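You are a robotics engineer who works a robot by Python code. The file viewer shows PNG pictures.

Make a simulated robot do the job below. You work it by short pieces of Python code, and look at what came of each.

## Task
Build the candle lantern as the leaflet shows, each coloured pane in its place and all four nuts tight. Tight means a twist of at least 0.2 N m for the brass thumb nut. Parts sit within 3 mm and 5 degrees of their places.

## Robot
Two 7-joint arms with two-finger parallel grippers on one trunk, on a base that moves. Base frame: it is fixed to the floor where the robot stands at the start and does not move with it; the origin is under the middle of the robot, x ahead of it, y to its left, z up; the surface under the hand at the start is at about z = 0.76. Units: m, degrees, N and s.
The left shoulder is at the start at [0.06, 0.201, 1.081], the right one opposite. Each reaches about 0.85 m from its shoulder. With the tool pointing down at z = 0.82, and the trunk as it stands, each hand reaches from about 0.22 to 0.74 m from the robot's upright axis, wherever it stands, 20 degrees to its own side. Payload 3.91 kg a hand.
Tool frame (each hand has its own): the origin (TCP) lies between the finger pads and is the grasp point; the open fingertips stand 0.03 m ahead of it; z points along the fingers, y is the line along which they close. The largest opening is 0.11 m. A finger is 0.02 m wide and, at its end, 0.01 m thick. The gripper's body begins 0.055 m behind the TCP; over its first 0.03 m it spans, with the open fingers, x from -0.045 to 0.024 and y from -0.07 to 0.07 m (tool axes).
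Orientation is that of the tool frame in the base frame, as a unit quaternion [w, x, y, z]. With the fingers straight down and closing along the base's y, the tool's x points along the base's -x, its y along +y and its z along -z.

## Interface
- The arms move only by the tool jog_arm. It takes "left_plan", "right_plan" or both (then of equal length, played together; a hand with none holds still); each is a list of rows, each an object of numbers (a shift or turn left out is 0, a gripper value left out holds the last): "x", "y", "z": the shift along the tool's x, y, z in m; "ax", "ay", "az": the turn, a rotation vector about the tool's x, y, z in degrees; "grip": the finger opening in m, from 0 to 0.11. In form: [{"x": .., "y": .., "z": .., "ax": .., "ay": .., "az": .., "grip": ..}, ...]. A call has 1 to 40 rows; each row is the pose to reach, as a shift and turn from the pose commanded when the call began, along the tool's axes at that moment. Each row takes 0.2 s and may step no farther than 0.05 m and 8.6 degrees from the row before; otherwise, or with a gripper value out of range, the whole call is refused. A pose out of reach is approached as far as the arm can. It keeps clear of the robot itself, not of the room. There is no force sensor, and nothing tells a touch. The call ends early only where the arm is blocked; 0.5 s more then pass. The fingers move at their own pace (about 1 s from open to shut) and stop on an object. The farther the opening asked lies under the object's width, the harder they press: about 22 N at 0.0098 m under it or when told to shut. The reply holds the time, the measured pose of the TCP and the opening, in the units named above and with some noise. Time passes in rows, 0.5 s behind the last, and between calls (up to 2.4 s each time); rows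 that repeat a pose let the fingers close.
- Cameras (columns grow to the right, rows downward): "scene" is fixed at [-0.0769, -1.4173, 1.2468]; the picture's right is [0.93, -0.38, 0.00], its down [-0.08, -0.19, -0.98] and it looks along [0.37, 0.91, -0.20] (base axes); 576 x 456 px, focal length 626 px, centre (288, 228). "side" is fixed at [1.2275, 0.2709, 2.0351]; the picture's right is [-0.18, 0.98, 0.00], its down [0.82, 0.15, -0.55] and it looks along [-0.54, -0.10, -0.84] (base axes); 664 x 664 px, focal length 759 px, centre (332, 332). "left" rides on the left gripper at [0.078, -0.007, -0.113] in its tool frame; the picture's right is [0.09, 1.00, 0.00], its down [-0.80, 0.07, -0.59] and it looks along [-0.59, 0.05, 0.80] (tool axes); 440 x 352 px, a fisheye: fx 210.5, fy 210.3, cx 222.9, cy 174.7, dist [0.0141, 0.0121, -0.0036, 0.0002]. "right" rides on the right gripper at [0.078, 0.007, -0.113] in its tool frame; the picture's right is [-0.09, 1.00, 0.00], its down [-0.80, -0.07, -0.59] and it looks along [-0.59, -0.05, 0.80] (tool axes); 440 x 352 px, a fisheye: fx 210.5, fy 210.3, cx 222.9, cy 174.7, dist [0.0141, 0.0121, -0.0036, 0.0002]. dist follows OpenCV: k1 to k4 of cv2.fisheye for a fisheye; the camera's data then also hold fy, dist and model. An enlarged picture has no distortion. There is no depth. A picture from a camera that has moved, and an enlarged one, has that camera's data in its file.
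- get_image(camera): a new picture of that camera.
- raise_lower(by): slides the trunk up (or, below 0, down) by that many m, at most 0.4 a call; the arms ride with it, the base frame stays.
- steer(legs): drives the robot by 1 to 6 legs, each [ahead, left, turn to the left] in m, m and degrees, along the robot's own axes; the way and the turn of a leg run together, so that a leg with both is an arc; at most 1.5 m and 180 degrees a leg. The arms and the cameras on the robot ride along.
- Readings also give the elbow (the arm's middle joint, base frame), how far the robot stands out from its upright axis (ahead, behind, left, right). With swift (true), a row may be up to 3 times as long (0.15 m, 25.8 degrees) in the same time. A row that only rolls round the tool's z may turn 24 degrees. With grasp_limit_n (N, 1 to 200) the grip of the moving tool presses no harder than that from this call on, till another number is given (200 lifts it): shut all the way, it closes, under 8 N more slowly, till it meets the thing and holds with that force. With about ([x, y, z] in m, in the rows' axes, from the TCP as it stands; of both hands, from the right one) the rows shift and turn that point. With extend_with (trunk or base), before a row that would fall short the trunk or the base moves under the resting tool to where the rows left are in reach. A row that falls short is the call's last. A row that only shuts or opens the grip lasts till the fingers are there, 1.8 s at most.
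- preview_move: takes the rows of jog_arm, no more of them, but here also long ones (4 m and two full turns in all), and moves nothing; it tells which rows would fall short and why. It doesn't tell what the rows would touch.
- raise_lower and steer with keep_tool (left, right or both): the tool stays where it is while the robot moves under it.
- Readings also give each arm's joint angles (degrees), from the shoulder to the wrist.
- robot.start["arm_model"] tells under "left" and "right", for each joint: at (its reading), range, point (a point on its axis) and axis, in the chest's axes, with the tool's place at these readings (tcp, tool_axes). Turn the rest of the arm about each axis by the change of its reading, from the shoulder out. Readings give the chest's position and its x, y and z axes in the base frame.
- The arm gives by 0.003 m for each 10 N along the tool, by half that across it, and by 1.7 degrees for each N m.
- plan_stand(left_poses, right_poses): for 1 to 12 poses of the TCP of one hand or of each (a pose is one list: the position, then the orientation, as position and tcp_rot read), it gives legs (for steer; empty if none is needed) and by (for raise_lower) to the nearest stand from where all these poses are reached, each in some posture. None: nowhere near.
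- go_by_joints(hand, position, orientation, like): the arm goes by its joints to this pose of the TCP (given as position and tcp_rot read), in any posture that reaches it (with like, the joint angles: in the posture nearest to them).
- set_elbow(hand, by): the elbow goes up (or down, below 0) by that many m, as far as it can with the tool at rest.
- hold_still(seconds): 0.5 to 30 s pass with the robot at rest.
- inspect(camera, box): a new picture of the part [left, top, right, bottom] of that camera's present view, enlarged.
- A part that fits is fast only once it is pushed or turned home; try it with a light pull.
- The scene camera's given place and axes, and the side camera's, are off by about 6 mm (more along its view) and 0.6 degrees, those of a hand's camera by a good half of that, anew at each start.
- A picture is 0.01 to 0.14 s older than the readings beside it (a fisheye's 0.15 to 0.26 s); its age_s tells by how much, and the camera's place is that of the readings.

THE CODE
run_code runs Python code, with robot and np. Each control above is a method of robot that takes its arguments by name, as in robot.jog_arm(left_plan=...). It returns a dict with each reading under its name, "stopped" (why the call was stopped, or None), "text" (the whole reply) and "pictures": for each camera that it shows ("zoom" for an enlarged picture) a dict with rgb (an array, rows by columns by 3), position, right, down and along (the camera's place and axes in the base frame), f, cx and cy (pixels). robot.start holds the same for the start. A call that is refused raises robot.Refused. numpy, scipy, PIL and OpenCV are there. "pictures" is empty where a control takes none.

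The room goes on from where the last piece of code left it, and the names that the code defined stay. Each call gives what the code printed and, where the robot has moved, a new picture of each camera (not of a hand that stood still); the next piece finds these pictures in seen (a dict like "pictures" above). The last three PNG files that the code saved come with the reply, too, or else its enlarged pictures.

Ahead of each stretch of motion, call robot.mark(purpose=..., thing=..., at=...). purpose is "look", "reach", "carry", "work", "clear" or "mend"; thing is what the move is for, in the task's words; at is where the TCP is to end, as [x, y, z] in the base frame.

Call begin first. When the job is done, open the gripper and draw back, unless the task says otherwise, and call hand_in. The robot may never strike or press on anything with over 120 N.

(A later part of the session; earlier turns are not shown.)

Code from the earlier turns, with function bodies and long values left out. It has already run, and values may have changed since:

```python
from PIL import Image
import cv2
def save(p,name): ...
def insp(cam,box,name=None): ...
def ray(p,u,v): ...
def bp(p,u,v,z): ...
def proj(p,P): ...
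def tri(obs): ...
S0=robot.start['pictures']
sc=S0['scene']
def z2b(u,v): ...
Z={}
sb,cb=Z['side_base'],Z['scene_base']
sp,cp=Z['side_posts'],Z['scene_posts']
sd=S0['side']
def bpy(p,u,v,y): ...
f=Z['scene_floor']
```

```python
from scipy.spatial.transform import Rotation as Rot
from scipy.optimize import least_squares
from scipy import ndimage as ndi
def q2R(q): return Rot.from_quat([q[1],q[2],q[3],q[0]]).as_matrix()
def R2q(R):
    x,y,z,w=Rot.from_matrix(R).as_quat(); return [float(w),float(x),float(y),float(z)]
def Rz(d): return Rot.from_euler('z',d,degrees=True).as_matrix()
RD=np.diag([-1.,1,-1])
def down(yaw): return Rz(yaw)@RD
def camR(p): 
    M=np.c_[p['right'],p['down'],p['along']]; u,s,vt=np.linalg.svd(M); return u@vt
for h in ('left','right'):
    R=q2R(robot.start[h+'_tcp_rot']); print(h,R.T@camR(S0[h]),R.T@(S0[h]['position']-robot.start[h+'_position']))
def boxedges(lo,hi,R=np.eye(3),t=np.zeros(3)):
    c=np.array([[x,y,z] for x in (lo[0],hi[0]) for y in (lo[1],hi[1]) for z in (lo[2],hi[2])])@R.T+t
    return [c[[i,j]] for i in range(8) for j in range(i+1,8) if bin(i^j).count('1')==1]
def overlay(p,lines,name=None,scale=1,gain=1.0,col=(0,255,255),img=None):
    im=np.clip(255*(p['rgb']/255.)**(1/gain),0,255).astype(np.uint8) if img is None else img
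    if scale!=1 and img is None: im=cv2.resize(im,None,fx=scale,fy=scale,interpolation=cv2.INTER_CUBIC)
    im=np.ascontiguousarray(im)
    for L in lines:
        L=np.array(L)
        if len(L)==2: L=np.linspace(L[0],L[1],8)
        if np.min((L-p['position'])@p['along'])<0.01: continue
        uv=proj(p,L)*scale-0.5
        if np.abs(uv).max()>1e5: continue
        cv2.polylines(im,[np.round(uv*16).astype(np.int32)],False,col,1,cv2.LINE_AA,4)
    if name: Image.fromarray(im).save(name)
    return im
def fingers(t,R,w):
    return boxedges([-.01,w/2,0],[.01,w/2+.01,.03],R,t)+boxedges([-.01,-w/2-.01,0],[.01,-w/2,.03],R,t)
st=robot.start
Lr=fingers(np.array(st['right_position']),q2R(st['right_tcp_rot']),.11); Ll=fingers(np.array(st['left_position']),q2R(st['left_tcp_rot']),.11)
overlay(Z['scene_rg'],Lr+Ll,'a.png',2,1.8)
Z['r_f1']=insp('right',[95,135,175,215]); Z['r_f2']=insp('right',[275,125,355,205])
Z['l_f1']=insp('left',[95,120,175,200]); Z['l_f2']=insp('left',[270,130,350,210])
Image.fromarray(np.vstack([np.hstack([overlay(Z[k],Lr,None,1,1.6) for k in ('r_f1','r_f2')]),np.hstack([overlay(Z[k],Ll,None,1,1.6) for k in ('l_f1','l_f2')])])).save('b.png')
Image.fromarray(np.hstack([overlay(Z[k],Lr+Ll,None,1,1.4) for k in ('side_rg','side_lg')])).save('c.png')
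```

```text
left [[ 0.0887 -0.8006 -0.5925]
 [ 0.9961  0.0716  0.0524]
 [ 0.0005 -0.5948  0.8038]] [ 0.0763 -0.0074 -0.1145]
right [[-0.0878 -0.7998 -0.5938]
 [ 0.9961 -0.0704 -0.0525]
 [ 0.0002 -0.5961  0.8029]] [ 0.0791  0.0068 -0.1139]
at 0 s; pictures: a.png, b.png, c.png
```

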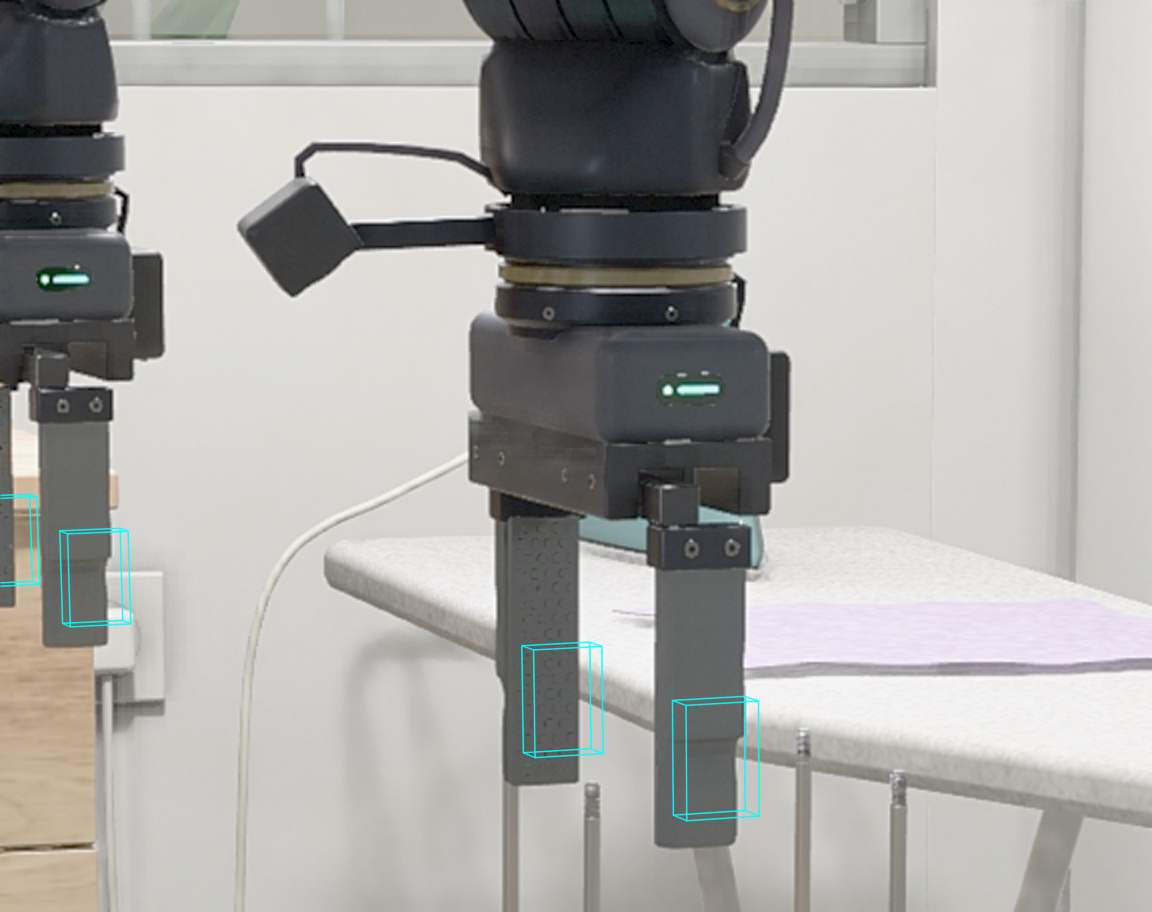

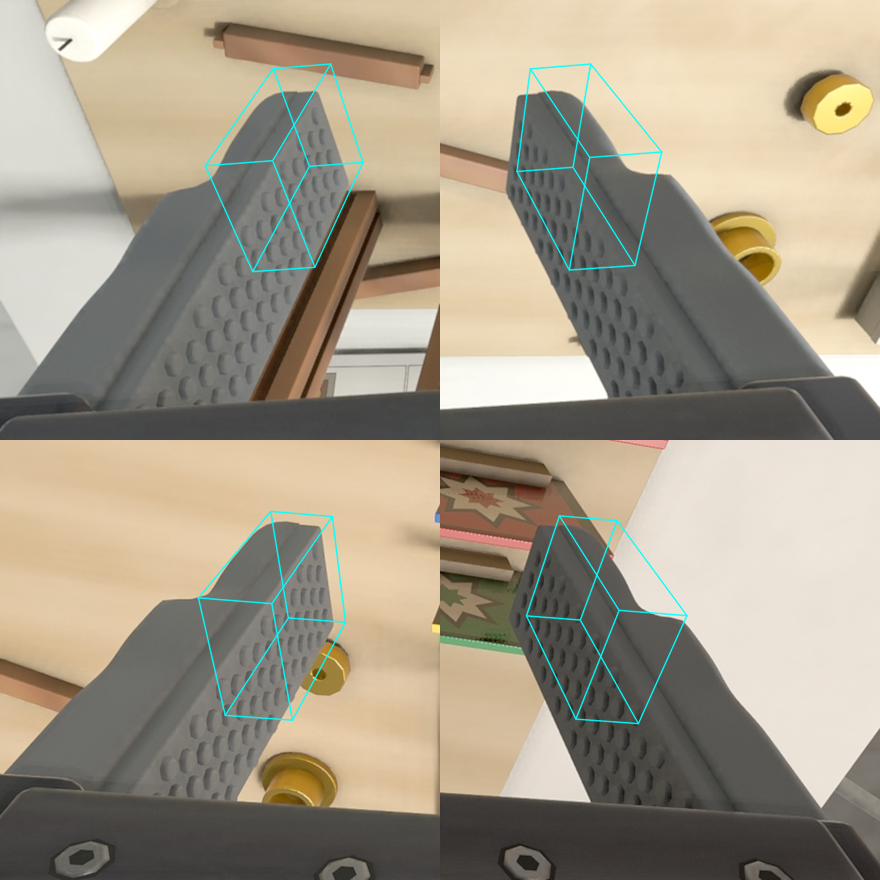

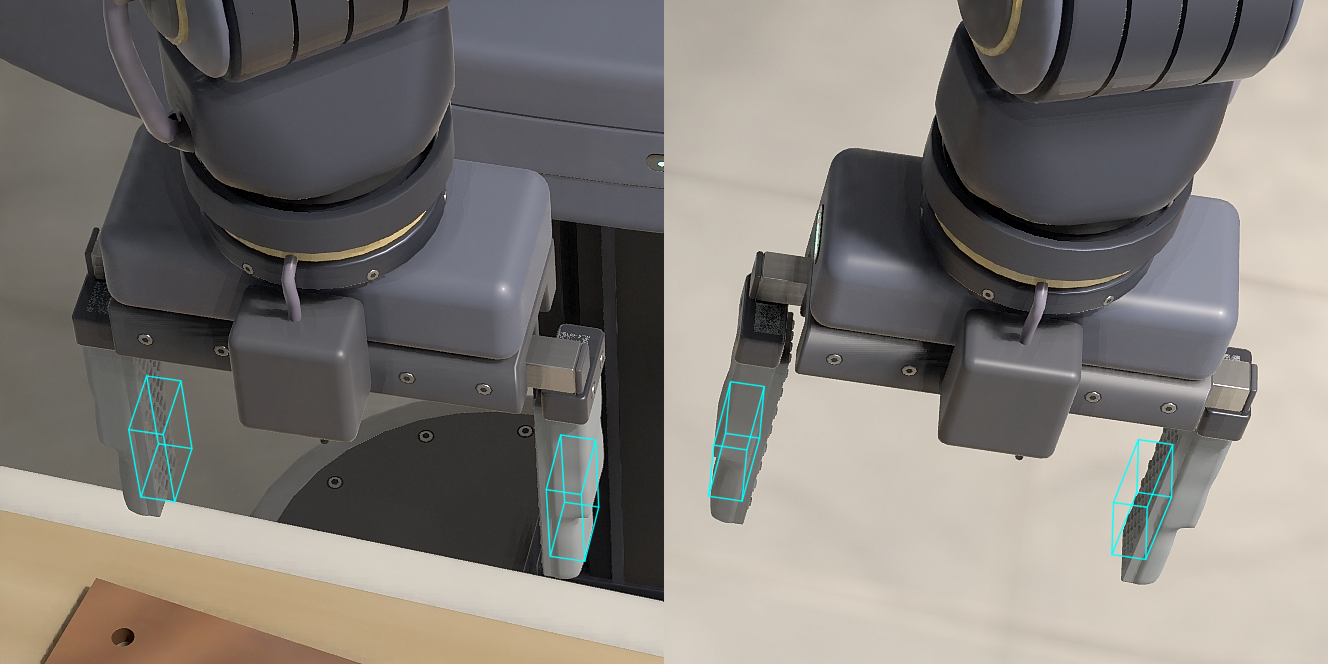

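```python
MR={'right':np.array([[-0.0878,-0.7986,-0.5955],[0.9961,-0.0704,-0.0525],[0,-0.5977,0.8017]]),
    'left':np.array([[0.0878,-0.7986,-0.5955],[0.9961,0.0704,0.0525],[0,-0.5977,0.8017]])}
for h in MR:
    u,s,vt=np.linalg.svd(MR[h]); MR[h]=u@vt
MT={'right':np.array([0.078,0.007,-0.113]),'left':np.array([0.078,-0.007,-0.113])}
CAL={c:np.zeros(6) for c in ('scene','side','left','right')}   # shift (cam axes, m), rotvec (cam axes, rad)
def cal(p,C=None):
    c=(C or CAL)[p['cam']]
    R=camR(p); q=dict(p); R2=R@Rot.from_rotvec(c[3:]).as_matrix()
    q['position']=np.array(p['position'])+R@c[:3]; q['right'],q['down'],q['along']=R2.T
    return q
def handpose(p):
    R=camR(p)@MR[p['cam']].T; return np.array(p['position'])-R@MT[p['cam']],R
def insp(cam,box,name=None):
    p=robot.inspect(camera=cam,box=[int(round(b)) for b in box])['pictures']['zoom']; p['cam']=cam
    if name: save(p,name)
    return p
def full(cam):
    p=robot.get_image(camera=cam)['pictures'][cam]; p['cam']=cam; return p
for k in Z: Z[k]['cam']={'side':'side','scene':'scene','r':'right','l':'left'}[k.split('_')[0]]
for k in S0: S0[k]['cam']=k
Z['side_panes']=insp('side',[400,290,620,540]); Z['side_left']=insp('side',[80,250,420,500])
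OBS=[]  # (pic,name,u,v,sigma_px)
def add(pic,d,s=1.5):
    for n,uv in d.items(): OBS.append((pic,n,uv[0],uv[1],s))
add(Z['side_base'],dict(tipA=(284,11),tipB=(585,81),tipC=(233,275),tipD=(549,351),cA=(158,142),cB=(570,238),cC=(77,518),cD=(516,629),ctr=(330,374),nut4=(-999,0)))
OBS.pop()
add(Z['scene_base'],dict(tipA=(211,55),tipC=(381,49),tipD=(328,26),cA=(177,345),cC=(438,328),cD=(356,271),ctr=(270,305),nut4=(264,379),cup=(405,361)))
add(Z['r_base'],dict(tipA=(353,318),tipC=(247,408),tipD=(371,409),cA=(153,184),cB=(317,185),cC=(86,308),ctr=(188,253),nut4=(70,212)),2)
add(Z['side_posts'],dict(p1=(60,179),p2=(223,219),p3=(389,260),p4=(559,301),candle=(249,41),h3=(455,43)))
add(Z['scene_posts'],dict(p1=(385,101),p2=(329,73),p3=(280,47),p4=(232,23),candle=(141,270)))
add(Z['side_panes'],dict(Y1a=(213,68),Y1b=(342,96),B1a=(201,122),B1b=(333,151),B2a=(189,178),B2b=(323,208),Y2a=(177,236),Y2b=(313,266),G1a=(416,113),G1b=(549,142),R1a=(407,169),R1b=(543,199),R2a=(399,227),R2b=(537,257),G2a=(390,285),G2b=(531,318),nut3=(135,109),nut4=(55,340),m2=(578,155)))
add(Z['scene_panes'],dict(Y1a=(155,190),Y1b=(125,153),B1a=(250,183),B1b=(217,147),B2a=(343,177),B2b=(306,143),Y2a=(436,173),Y2b=(395,138),G1a=(109,132),G1b=(83,100),R1a=(198,127),R1b=(169,96),R2a=(286,123),R2b=(254,92),G2a=(372,118),G2b=(337,88),nut3=(199,318)))
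add(Z['l_panes'],dict(Y1a=(77,117),Y1b=(209,143),B1a=(75,189),B1b=(195,209),B2a=(72,249),B2b=(184,264),Y2a=(71,298),Y2b=(175,310),G1a=(277,158),G1b=(398,178),R1a=(260,223),R1b=(369,239),R2a=(243,277),G2a=(230,322),nut3=(30,114),m2=(431,108),cA=(80,306)))
add(Z['side_left'],dict(h1=(284,149),h2=(380,180),h3=(237,229),h4=(335,263),nut1=(450,179),nut2=(407,264),nut4=(636,415),cup=(599,486),m1=(183,96),m3=(18,429)))
add(Z['scene_roof'],dict(h1=(132,320),h2=(107,254),h3=(350,308),h4=(311,243),nut1=(49,208),nut2=(249,198),nut4=(301,78),cup=(429,61),m1=(94,445)))
add(Z['scene_posts'],dict(m3=(537,411)))
add(Z['r_roof'],dict(h1=(167,145),h2=(301,162),h3=(187,287),h4=(297,298),nut1=(389,134),nut2=(368,284),candle=(115,374)))
PT={}
names=sorted({o[1] for o in OBS})
for n in names: PT[n]=tri([(o[0],o[2],o[3]) for o in OBS if o[1]==n])[0]
# finger features: (pic, hand-pose pic, point in tool frame, u, v, sigma)
FOB=[]
def addf(pic,hp,P,uv,s): FOB.append((pic,handpose(hp),np.array(P),uv[0],uv[1],s))
addf(Z['scene_rg'],S0['right'],[0,-.063,.03],(701/2,846/2),2)
addf(Z['scene_rg'],S0['right'],[0,.055,.03],(548/2,783/2),2)
addf(Z['scene_rg'],S0['left'],[0,-.063,.03],(79/2,645/2),2)
addf(Z['side_rg'],S0['right'],[-.01,-.055,.03],(160,517),3)
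addf(Z['side_rg'],S0['right'],[-.01,.055,.03],(544,574),3)
addf(Z['side_lg'],S0['left'],[-.01,-.055,.03],(79,524),3)
addf(Z['side_lg'],S0['left'],[-.01,.055,.03],(458,581),3)
addf(Z['r_f1'],S0['right'],[.01,-.055,.03],(319,93),6)
addf(Z['r_f2'],S0['right'],[.01,.055,.03],(78,96),6)
addf(Z['l_f1'],S0['left'],[.01,-.055,.03],(320,86),6)
addf(Z['l_f2'],S0['left'],[.01,.055,.03],(99,86),6)
cams=['scene','side','left','right']
PRI={'scene':[.004,.004,.008]+[np.radians(.4)]*3,'side':[.004,.004,.008]+[np.radians(.4)]*3,'left':[.002,.002,.003]+[np.radians(.25)]*3,'right':[.002,.002,.003]+[np.radians(.25)]*3}
def BA(verbose=True,thr=3):
    names=sorted({o[1] for o in OBS if sum(q[1]==o[1] for q in OBS)>1}); idx={n:i for i,n in enumerate(names)}
    for n in names:
        if n not in PT: PT[n]=tri([(cal(o[0]),o[2],o[3]) for o in OBS if o[1]==n])[0]
    groups={}
    for o in OBS:
        if o[1] in idx: groups.setdefault(id(o[0]),[]).append(o)
    G=[(g[0][0],np.array([idx[o[1]] for o in g]),np.array([[o[2],o[3]] for o in g],float),np.array([o[4] for o in g],float)) for g in groups.values()]
    def res(x):
        C={c:x[6*i:6*i+6] for i,c in enumerate(cams)}; P=x[24:].reshape(-1,3); r=[]
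        for p,ii,uv,s in G: r.append(((proj(cal(p,C),P[ii])-uv)/s[:,None]).ravel())
        for p,(t,R),Q,u,v,s in FOB: r.append((proj(cal(p,C),t+R@Q)[0]-[u,v])/s)
        for c in cams: r.append(C[c]/PRI[c])
        return np.concatenate(r)
    x0=np.r_[np.concatenate([CAL[c] for c in cams]),np.concatenate([PT[n] for n in names])]
    s=least_squares(res,x0,loss='soft_l1',x_scale=1e-3)
    for i,c in enumerate(cams): CAL[c]=s.x[6*i:6*i+6].copy()
    for n in names: PT[n]=s.x[24+3*idx[n]:27+3*idx[n]].copy()
    if verbose:
        print('rms',np.sqrt(np.mean(s.fun**2)))
        for c in cams: print(c,CAL[c][:3]*1000,np.degrees(CAL[c][3:]))
        for p,n,u,v,sg in OBS:
            if n in idx:
                e=proj(cal(p),PT[n])[0]-[u,v]
                if np.hypot(*e)>thr*sg: print('out',p['cam'],n,e)
        for p,(t,R),Q,u,v,sg in FOB: print('f',p['cam'],Q,np.round(proj(cal(p),t+R@Q)[0]-[u,v],1))
BA()
for n in sorted(PT): print(n,PT[n])
```

```text
rms 0.4566161644271953
scene [-8.6122 -1.7168 -1.7853] [ 0.2315  0.5327 -0.3691]
side [ 2.1448 -3.5431 16.3486] [ 0.1894  0.0158 -0.1804]
left [ 1.7913  0.8167 -2.6894] [0.1913 0.0024 0.0378]
right [ 1.5451 -4.0105 -1.5283] [ 0.2797 -0.0589  0.1651]
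f scene [ 0.    -0.063  0.03 ] [-1.7 -0.8]
f scene [0.    0.055 0.03 ] [-1.6 -0.9]
f scene [ 0.    -0.063  0.03 ] [ 0.3 -0.3]
f side [-0.01  -0.055  0.03 ] [ 0.2 -0.2]
f side [-0.01   0.055  0.03 ] [-3.8 -0.9]
f side [-0.01  -0.055  0.03 ] [1.7 2. ]
f side [-0.01   0.055  0.03 ] [-2.6  0.4]
f right [ 0.01  -0.055  0.03 ] [ 2.  -3.4]
f right [0.01  0.055 0.03 ] [ 1.2 -3.3]
f left [ 0.01  -0.055  0.03 ] [3.3 3.1]
f left [0.01  0.055 0.03 ] [1.5 0.3]
B1a [0.4112 0.3685 0.8389]
B1b [0.4188 0.4605 0.8385]
B2a [0.4588 0.3643 0.8392]
B2b [0.466  0.4566 0.8379]
G1a [0.3759 0.5159 0.8388]
G1b [0.3829 0.6083 0.8383]
G2a [0.518  0.5041 0.8387]
G2b [0.526  0.5963 0.838 ]
R1a [0.4236 0.5123 0.8388]
R1b [0.4308 0.6041 0.8381]
R2a [0.4712 0.5083 0.8385]
R2b [0.4785 0.6001 0.8382]
Y1a [0.3632 0.3724 0.8382]
Y1b [0.371  0.4646 0.8382]
Y2a [0.5063 0.3605 0.8384]
Y2b [0.5131 0.4526 0.838 ]
cA [0.5395 0.359  0.7914]
cB [0.5534 0.5275 0.7929]
cC [0.7076 0.3451 0.7909]
cD [0.7217 0.5134 0.7917]
candle [ 0.4903 -0.2022  0.845 ]
ctr [0.6302 0.4365 0.792 ]
cup [0.6508 0.2669 0.7928]
h1 [ 0.3255 -0.1141  0.7784]
h2 [ 0.346  -0.0066  0.7779]
h3 [ 0.433  -0.1351  0.7781]
h4 [ 0.4538 -0.0275  0.7778]
m1 [ 0.2666 -0.2436  0.7689]
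m2 [0.3416 0.6495 0.7683]
m3 [ 0.6834 -0.2775  0.7693]
nut1 [0.3353 0.0659 0.7839]
nut2 [0.445  0.0447 0.7838]
nut3 [0.372  0.3242 0.7836]
nut4 [0.5699 0.2902 0.7831]
p1 [ 0.6186 -0.222   0.9279]
p2 [ 0.6242 -0.1529  0.9277]
p3 [ 0.6305 -0.0836  0.9279]
p4 [ 0.636  -0.0137  0.9278]
tipA [0.5718 0.3866 0.9638]
tipB [1.3734 0.2189 2.2813]
tipC [0.6806 0.3777 0.9633]
tipD [0.6894 0.4865 0.9635]
at 0 s; pictures: 047_zoom.png, 048_zoom.png
```

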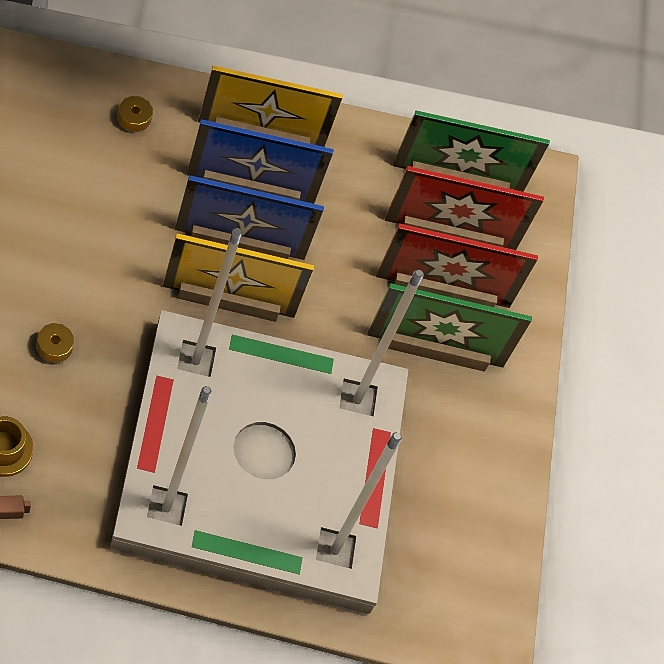

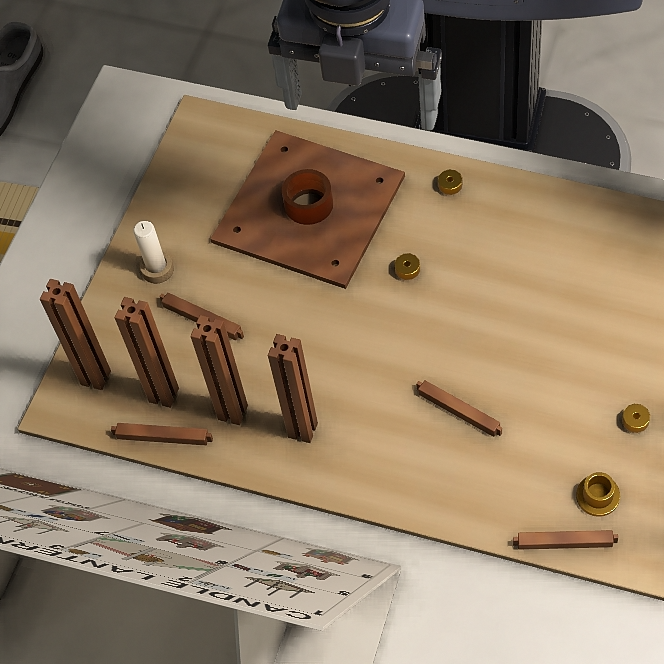

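```python
SIZE={'scene':(576,456),'side':(664,664),'left':(440,352),'right':(440,352)}
def look(cam,P,zoom=6,name=None,fp=None):
    fp=fp or (S0[cam] if cam in('scene','side') else full(cam))
    u,v=proj(cal(fp),P)[0]; W,H=SIZE[cam]
    w=W/zoom; h=(H if cam in('scene','side') else W)/zoom
    l=np.clip(u-w/2,0,W-w); t=np.clip(v-h/2,0,H-h)
    return insp(cam,[l,t,l+w,t+h],name)
def mont(ims,name,cols=2):
    H=max(i.shape[0] for i in ims);W=max(i.shape[1] for i in ims);rows=(len(ims)+cols-1)//cols
    M=np.zeros((H*rows,W*cols,3),np.uint8)
    for k,i in enumerate(ims): M[(k//cols)*H:(k//cols)*H+i.shape[0],(k%cols)*W:(k%cols)*W+i.shape[1]]=i
    Image.fromarray(M).save(name)
def gam(p,g=1.4): return np.clip(255*(p['rgb']/255.)**(1/g),0,255).astype(np.uint8)
Z['side_cup']=look('side',[0.65,0.25,0.78],6,'a.png')
Z['side_r2']=look('side',[0.60,0.11,0.78],6,'b.png')
Z['scene_cup']=look('scene',[0.64,0.24,0.78],6,'c.png')
```

```text
at 0 s; pictures: a.png, b.png, c.png
```

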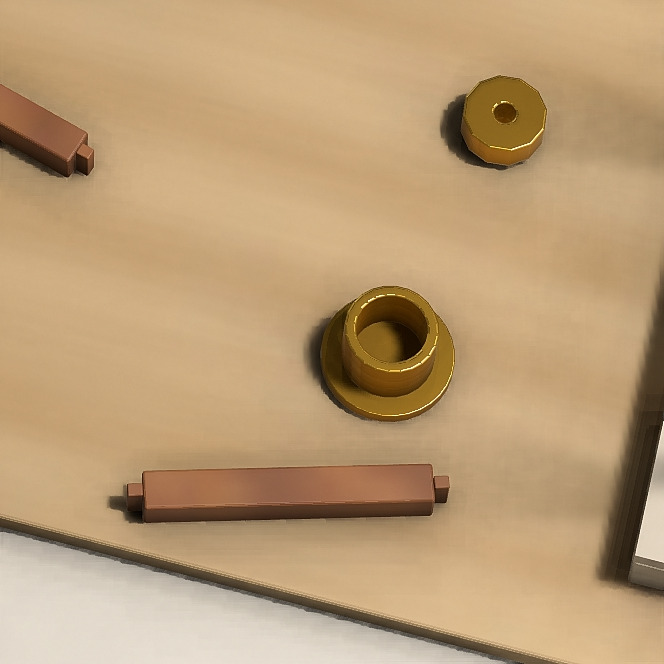

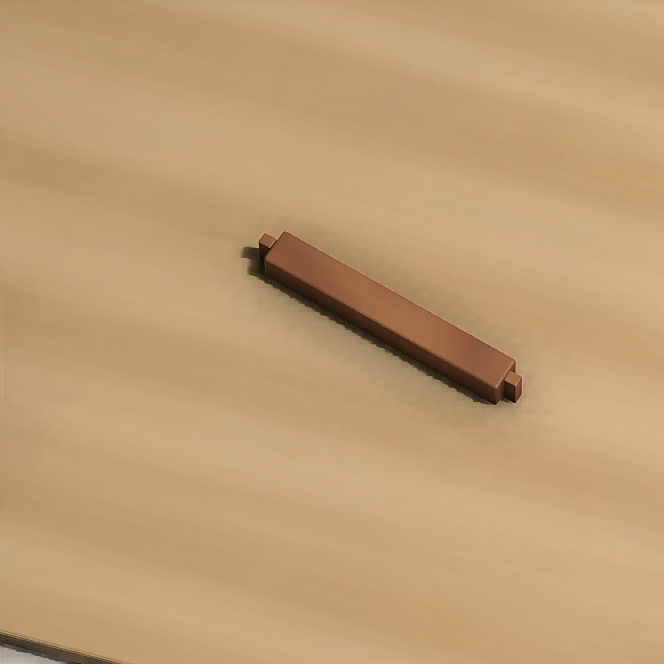

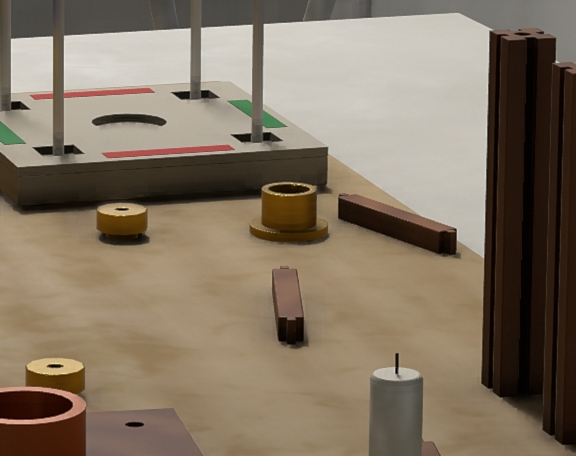

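```python
def rect(p,O,ex,ey,hw,hh=None,res=0.0001,g=1.3,grid=0.005,calib=True,ticks=True):
    # picture on the plane O+a*ex+b*ey ; a to the right, b downward ; centre = O
    hh=hh or hw; q=cal(p) if calib else p
    a=np.arange(-round(hw/res),round(hw/res)+1)*res; b=np.arange(-round(hh/res),round(hh/res)+1)*res
    A,B=np.meshgrid(a,b); P=np.array(O)+A.reshape(-1,1)*np.array(ex)+B.reshape(-1,1)*np.array(ey)
    uv=(proj(q,P)-0.5).astype(np.float32).reshape(*A.shape,2)
    im=cv2.remap(gam(p,g),uv[...,0],uv[...,1],cv2.INTER_CUBIC)
    if ticks:
        cx,cy=len(a)//2,len(b)//2; s=grid/res
        for i in range(-int(hw/grid),int(hw/grid)+1):
            for j in range(-int(hh/grid),int(hh/grid)+1):
                x,y=int(round(cx+i*s)),int(round(cy+j*s)); im[max(y-1,0):y+1,max(x-1,0):x+1]=(0,255,255)
        cv2.drawMarker(im,(cx,cy),(0,255,0),cv2.MARKER_CROSS,14,1)
    return im
def top(p,O,hw,yaw=0,hh=None,**k): # right = local +y, down = local +x
    R=Rz(yaw); return rect(p,O,R[:,1],R[:,0],hw,hh,**k)
Z['side_p4']=look('side',[0.633,-0.05,0.90],6)
Z['side_can']=look('side',[0.50,-0.17,0.80],6)
Z['side_b6']=look('side',[0.61,0.42,0.79],6)
YB=-4.7
mont([top(Z['side_cup'],PT['cup'],.025),top(Z['side_cup'],PT['nut4'],.025),top(Z['side_p4'],PT['p4'],.025,YB),top(Z['side_can'],PT['candle'],.025),
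      top(Z['side_b6'],[0.5718,0.3866,0.792],.025,YB),top(Z['side_b6'],PT['ctr'],.025,YB)],'a.png',3)
cu=cal(Z['side_cup']); 
print('rail1',tri([(cu,128,490),(cal(Z['scene_cup']),452,229)]),tri([(cu,450,482),(cal(Z['scene_cup']),342,194)]))
r2=cal(Z['side_r2'])
print('rail2',tri([(r2,262,238),(cal(Z['scene_cup']),291,320)]),tri([(r2,519,382),(cal(Z['scene_cup']),284,266)]))
```

```text
rail1 (array([0.7101, 0.1994, 0.782 ]), [0.0007247760923615714, 0.0007247760923615429]) (array([0.6908, 0.2905, 0.7805]), [0.00018531617202831882, 0.00018531617202818807])
rail2 (array([0.572 , 0.0823, 0.7811]), [0.0001671231308776276, 0.00016712313087762791]) (array([0.6061, 0.1692, 0.781 ]), [6.679531989525044e-05, 6.679531989523775e-05])
at 0 s; pictures: a.png
```

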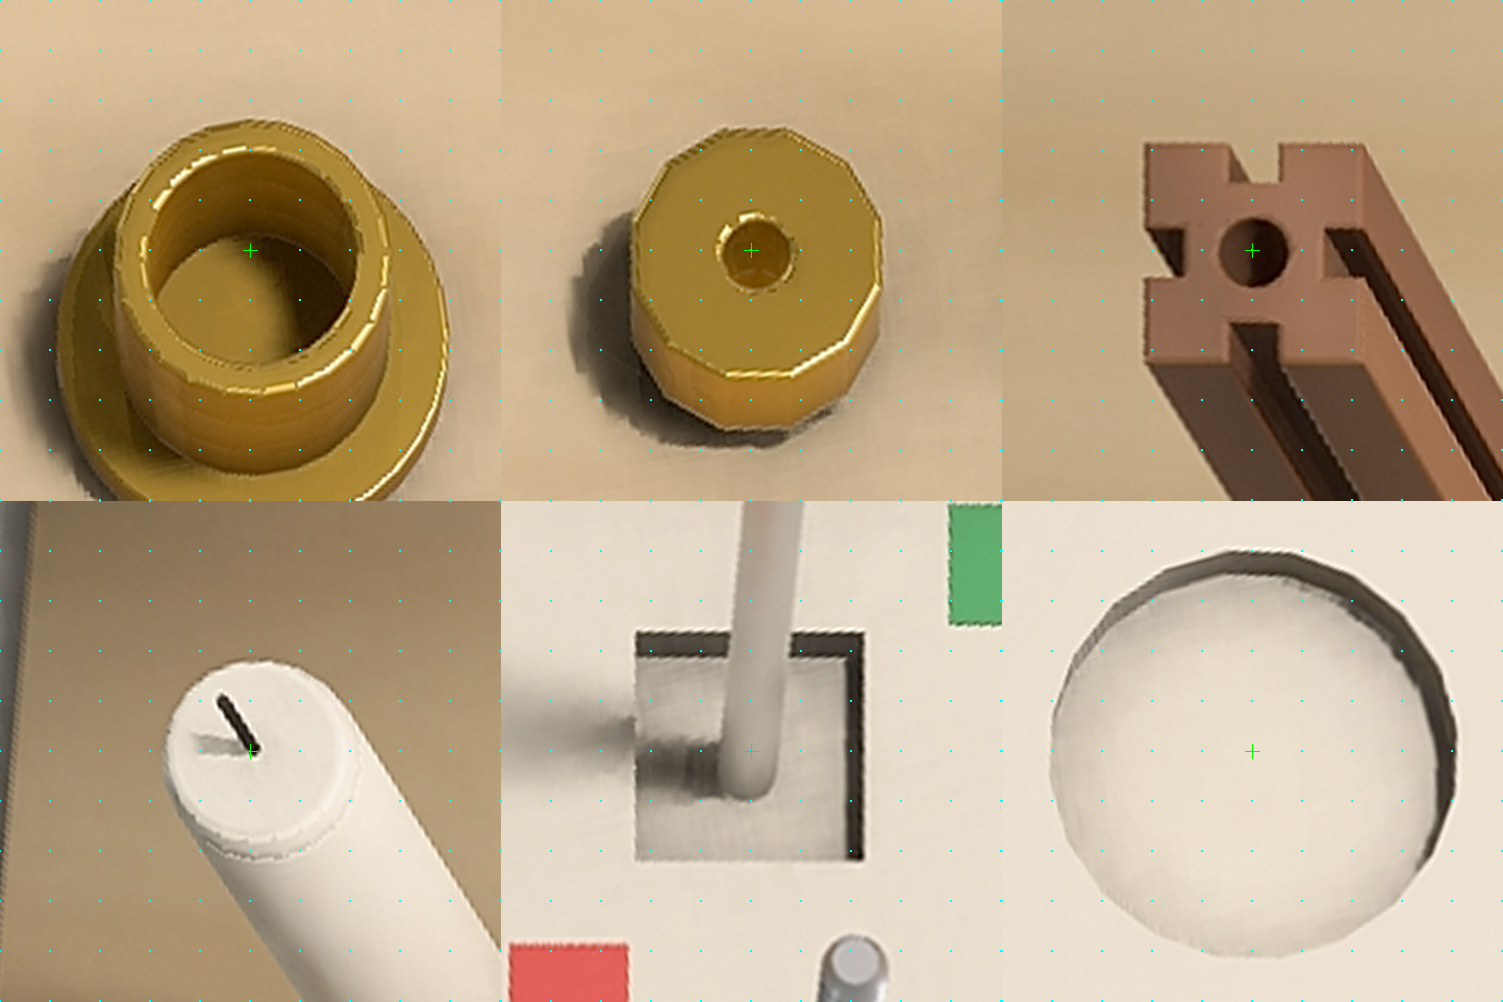

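```python
AM=robot.start['arm_model']
def fk(h,q,pts=False):
    m=AM[h]; R=np.eye(3); t=np.zeros(3); P=[]
    for i in range(7):
        a=np.array(m['axis'][i]); a=a/np.linalg.norm(a); p=np.array(m['point'][i])
        P.append(R@p+t)
        Ri=Rot.from_rotvec(a*np.radians(q[i]-m['at'][i])).as_matrix()
        t=R@(p-Ri@p)+t; R=R@Ri
    T=np.array(m['tool_axes']).T
    return (R@np.array(m['tcp'])+t,R@T,np.array(P)) if pts else (R@np.array(m['tcp'])+t,R@T)
CA=np.array(st['chest axes']).T; CP=np.array(st['chest position'])
def ik(h,P,R,stand,q0=None):
    x,y,hd,dz=stand; Rb=Rz(hd); c=Rb@CP+[x,y,dz]; A=Rb@CA
    Pl=A.T@(np.array(P)-c); Rl=A.T@R; rg=np.array(AM[h]['range']); q0=np.array(AM[h]['at']) if q0 is None else np.array(q0)
    def r(q):
        t,Rq=fk(h,q); return np.r_[(t-Pl)*1000,np.degrees(Rot.from_matrix(Rq@Rl.T).as_rotvec())*3,(q[2]-q0[2])*0.02]
    s=least_squares(r,np.clip(q0,rg[:,0]+1,rg[:,1]-1),bounds=(rg[:,0],rg[:,1])); return s.x,np.linalg.norm(s.fun[:6])
RP={'p1':[.6186,-.222,.905],'p1u':[.6186,-.222,.95],'Dup':[.6894,.4865,1.105],'Cup':[.6806,.3777,1.105],'Dlo':[.69,.4865,.92],'cup':[.651,.267,.805],'ctr':[.63,.4365,.82],'rail3':[.70,-.11,.80],'rail1':[.70,.245,.80],'roof':[.39,-.07,.81],'nut1':[.335,.066,.80],'nut3':[.372,.324,.80]}
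LP={'G1':[.379,.562,.85],'Y1':[.367,.418,.85],'far':[.685,.432,1.04],'right':[.626,.382,1.04]}
for stand in [(.10,.36,0,0.0),(.10,.36,0,0.05),(.11,.34,-4.7,0.05),(.08,.36,0,0.05)]:
    print(stand)
    for n,P in RP.items():
        q,e=ik('right',P,down(YB),stand); print('  R',n,np.round(q),round(e,2))
    for n,P in LP.items():
        q,e=ik('left',P,down(YB+90),stand); print('  L',n,np.round(q),round(e,2))
r=robot.plan_stand(right_poses=[list(P)+R2q(down(YB)) for P in RP.values()],left_poses=[list(P)+R2q(down(YB+90)) for P in LP.values()]); print(r['text'])
```

```text
(0.1, 0.36, 0, 0.0)
  R p1 [ 34.  53.  -8.  47. -10.  69. -31.] 0.0
  R p1u [ 33.  49.  -8.  45. -10.  74. -31.] 0.0
  R Dup [-36.  80.  -8.   2.  -9. 107.  37.] 8.91
  R Cup [-31.  57.  -8.  41. -11.  91.  32.] 0.0
  R Dlo [-33.  81.  -8.  32. -10.  78.  39.] 0.0
  R cup [-14.  65.  -8.  77. -19.  43.  29.] 0.0
  R ctr [-31.  75.  -8.  65. -13.  51.  43.] 0.0
  R rail3 [ 25.  68.  -8.  41. -12.  62. -17.] 0.0
  R rail1 [-10.  70.  -8.  64. -17.  50.  23.] 0.0
  R roof [ 40.  32.  -8. 119. -34.  18. -10.] 0.0
  R nut1 [ 26.  37.  -8. 142.  54. -15. -81.] 0.0
  R nut3 [-39.  58.  -8. 129. -66.  11. 106.] 0.0
  L G1 [ -1.  33.  -4. 141. -72.  19. 154.] 0.0
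  L Y1 [-35.  45.  -4. 134. -52.  18. 169.] 0.0
  L far [-21.  51.  -4.  59. -16.  77. 108.] 0.0
  L right [-28.  46.  -4.  72. -16.  72. 117.] 0.0
(0.1, 0.36, 0, 0.05)
  R p1 [ 36.  57.  -8.  47. -10.  64. -31.] 0.0
  R p1u [ 34.  53.  -8.  47. -10.  68. -31.] 0.0
  R Dup [-35.  81.  -8.   9.  -9. 101.  37.] 0.0
  R Cup [-30.  58.  -8.  49. -12.  83.  33.] 0.0
  R Dlo [-32.  85.  -8.  33. -10.  72.  39.] 0.0
  R cup [-12.  72.  -8.  75. -20.  39.  30.] 0.0
  R ctr [-30.  81.  -8.  62. -14.  47.  43.] 0.0
  R rail3 [ 26.  75.  -8.  37. -12.  59. -18.] 0.0
  R rail1 [ -8.  77.  -8.  61. -17.  46.  23.] 0.0
  R roof [ 42.  41.  -8. 116. -46.  12.   2.] 0.0
  R nut1 [ 29.  49.  -8. 138.  31. -21. -60.] 0.0
  R nut3 [-36.  68.  -8. 126.  73. -10. -35.] 0.0
  L G1 [  3.  45.  -4. 138.  73. -18.   7.] 0.0
  L Y1 [-44.  58. -17. 132. -53.   3. 172.] 0.0
  L far [-19.  53.  -4.  64. -17.  70. 109.] 0.0
  L right [-26.  49.  -4.  76. -17.  64. 117.] 0.0
(0.11, 0.34, -4.7, 0.05)
  R p1 [ 29.  57.  -8.  51. -12.  62. -27.] 0.0
  R p1u [ 27.  53.  -8.  51. -12.  66. -27.] 0.0
  R Dup [-41.  86.  -8.   2.  -8. 102.  38.] 10.37
  R Cup [-36.  64.  -8.  42. -10.  86.  33.] 0.0
  R Dlo [-37.  94.  -8.  18.  -8.  80.  39.] 0.0
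  R cup [-19.  75.  -8.  71. -18.  41.  31.] 0.0
  R ctr [-36.  86.  -8.  56. -11.  51.  43.] 0.0
  R rail3 [ 20.  76.  -8.  39. -13.  58. -15.] 0.0
  R rail1 [-14.  81.  -8.  57. -16.  48.  24.] 0.0
  R roof [ 34.  43.  -8. 118. -59.  12.  18.] 0.0
  R nut1 [ 19.  53.  -8. 138.  33. -23. -55.] 0.0
  R nut3 [-45.  71.  -8. 122. -82.   8. 125.] 0.0
  L G1 [ 15.  41.  -4. 143.  58. -19.  14.] 0.0
  L Y1 [-24.  55.  -4. 139.  70. -16.  44.] 0.0
  L far [-13.  46.  -4.  73. -19.  66. 109.] 0.0
  L right [-21.  42.  -4.  85. -19.  61. 118.] 0.0
(0.08, 0.36, 0, 0.05)
  R p1 [ 35.  61.  -8.  39. -10.  68. -30.] 0.0
  R p1u [ 34.  57.  -8.  39. -10.  72. -30.] 0.0
  R Dup [-34.  84.  -8.   2.  -9. 102.  36.] 9.38
  R Cup [-29.  62.  -8.  40. -11.  86.  31.] 0.0
  R Dlo [-30.  91.  -8.  20. -10.  79.  37.] 0.0
  R cup [-11.  74.  -8.  69. -19.  42.  28.] 0.0
  R ctr [-28.  83.  -8.  56. -13.  51.  41.] 0.0
  R rail3 [ 26.  80.  -8.  25. -11.  65. -18.] 0.0
  R rail1 [ -7.  79.  -8.  53. -16.  50.  21.] 0.0
  R roof [ 39.  42.  -8. 113. -40.  14.  -1.] 0.0
  R nut1 [ 27.  49.  -8. 135.  40. -18. -66.] 0.0
  R nut3 [-34.  67.  -8. 123. -90.  10. 125.] 0.0
  L G1 [  3.  45.  -4. 135.  85. -17.  -6.] 0.0
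  L Y1 [-38.  57. -13. 129. -57.   8. 172.] 0.0
  L far [-18.  57.  -4.  57. -17.  73. 107.] 0.0
  L right [-25.  51.  -4.  71. -17.  67. 116.] 0.0
legs: None
by: None
at 0 s; pictures: scene, side
```

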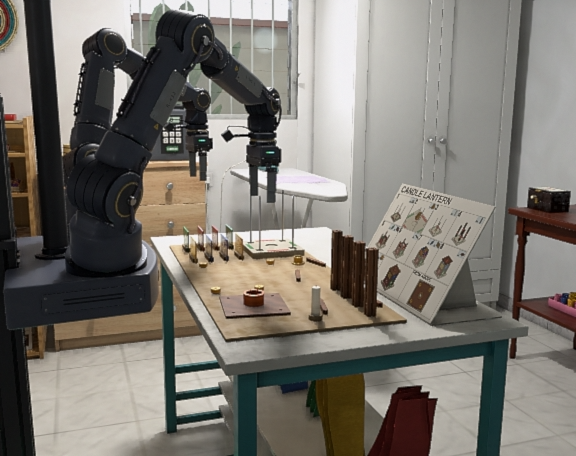

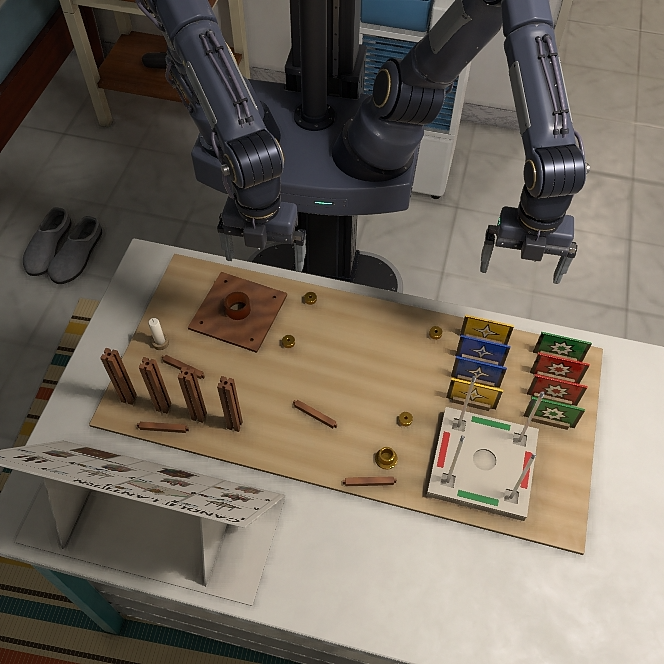

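```python
for stand in [(.09,.37,10,0.04),(.095,.37,12,0.03)]:
    print(stand)
    for n,P in RP.items():
        q,e=ik('right',P,down(YB),stand); print('  R',n,np.round(q),round(e,2))
    for n,P in LP.items():
        q,e=ik('left',P,down(YB-90),stand); print('  L',n,np.round(q),round(e,2))
def patch(p,P,half=45,k=3,g=1.3):
    u,v=proj(cal(p),P)[0]
    M=np.array([[1/k,0,u-0.5-half],[0,1/k,v-0.5-half]])
    im=cv2.warpAffine(gam(p,g),M,(2*half*k,2*half*k),flags=cv2.INTER_CUBIC|cv2.WARP_INVERSE_MAP)
    c=half*k
    for a,b in [((c-12,c),(c-4,c)),((c+4,c),(c+12,c)),((c,c-12),(c,c-4)),((c,c+4),(c,c+12))]: cv2.line(im,a,b,(0,255,255),1)
    return im,(u,v)
fr,fl=full('right'),full('left')
ZR={n:look('right',PT[n],6,fp=fr) for n in ['h1','h2','h3','h4','nut1','nut2','nut3','nut4','candle','tipA','tipC','tipD','cA','cC','m1']}
ZL={n:look('left',PT[n],6,fp=fl) for n in ['nut1','nut2','nut3','h2','h4','m2','cA','Y1a','Y1b','G1a','G1b','Y2a']}
ZS={n:look('side',PT[n],6) for n in ['h1','h2','h3','h4','nut1','nut2','nut3','nut4','candle','tipA','tipC','tipD','cA','cB','cC','cD','m1','m2','m3','p1','p2','p3','p4','Y1a','G1b']}
ZC={n:look('scene',PT[n],6) for n in ['h1','h2','h3','h4','nut1','nut2','nut3','nut4','candle','tipA','tipC','tipD','cA','cC','cD','m1','m3','p1','p2','p3','p4','Y1a','G1b']}
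def sheet(D,name,cols=5,half=25,k=6):
    ims=[]
    for n,p in D.items():
        im,_=patch(p,PT[n],half,k); cv2.putText(im,n,(4,18),0,0.6,(255,0,255),2); ims.append(im)
    mont(ims,name,cols)
sheet(ZR,'a.png',5,50,3); sheet(ZS,'b.png',5); sheet(ZC,'c.png',5)
```

```text
(0.09, 0.37, 10, 0.04)
  R p1 [ 48.  52.  -8.  48.  -7.  64. -35.] 0.0
  R p1u [ 47.  48.  -8.  48.  -7.  69. -35.] 0.0
  R Dup [-28.  63.  -8.  35. -11.  90.  39.] 0.0
  R Cup [-21.  48.  -8.  59. -14.  80.  34.] 0.0
  R Dlo [-23.  73.  -8.  49. -13.  65.  41.] 0.0
  R cup [ -1.  63.  -8.  83. -23.  35.  31.] 0.0
  R ctr [-20.  72.  -8.  73. -18.  42.  45.] 0.0
  R rail3 [ 38.  68.  -8.  43. -10.  57. -21.] 0.0
  R rail1 [  3.  68.  -8.  70. -19.  42.  23.] 0.0
  R roof [ 56.  36.  -8. 117. -26.  11. -22.] 0.0
  R nut1 [ 46.  42.  -8. 140.  22. -19. -59.] 0.0
  R nut3 [-24.  63.  -8. 133.  55. -15. -19.] 0.0
  L G1 [-12.  48.  -4. 130. -73.  18. -23.] 0.0
  L Y1 [-41.  58.  -4. 124. -48.  16. -18.] 0.0
  L far [-28.  66.  -4.  44. -15.  80. -75.] 0.0
  L right [-35.  59.  -4.  60. -14.  72. -66.] 0.0
(0.095, 0.37, 12, 0.03)
  R p1 [ 51.  50.  -8.  51.  -6.  64. -37.] 0.0
  R p1u [ 50.  46.  -8.  50.  -6.  68. -36.] 0.0
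  R Dup [-27.  60.  -8.  40. -12.  89.  40.] 0.0
  R Cup [-20.  44.  -8.  62. -14.  80.  34.] 0.0
  R Dlo [-22.  70.  -8.  54. -13.  64.  42.] 0.0
  R cup [  1.  60.  -8.  87. -24.  34.  32.] 0.0
  R ctr [-18.  69.  -8.  77. -19.  41.  47.] 0.0
  R rail3 [ 40.  64.  -8.  48.  -9.  55. -22.] 0.0
  R rail1 [  5.  64.  -8.  74. -20.  41.  24.] 0.0
  R roof [ 60.  33.  -8. 118. -21.  11. -29.] 0.0
  R nut1 [ 50.  39.  -8. 142.  20. -19. -58.] 0.0
  R nut3 [-24.  61.  -8. 135.  53. -15. -15.] 0.0
  L G1 [-14.  46.  -4. 130. -67.  18. -29.] 0.0
  L Y1 [-43.  57.  -4. 124. -43.  18. -23.] 0.0
  L far [-30.  67.  -4.  42. -14.  82. -75.] 0.0
  L right [-37.  60.  -4.  59. -13.  74. -67.] 0.0
at 0 s; pictures: a.png, b.png, c.png
```

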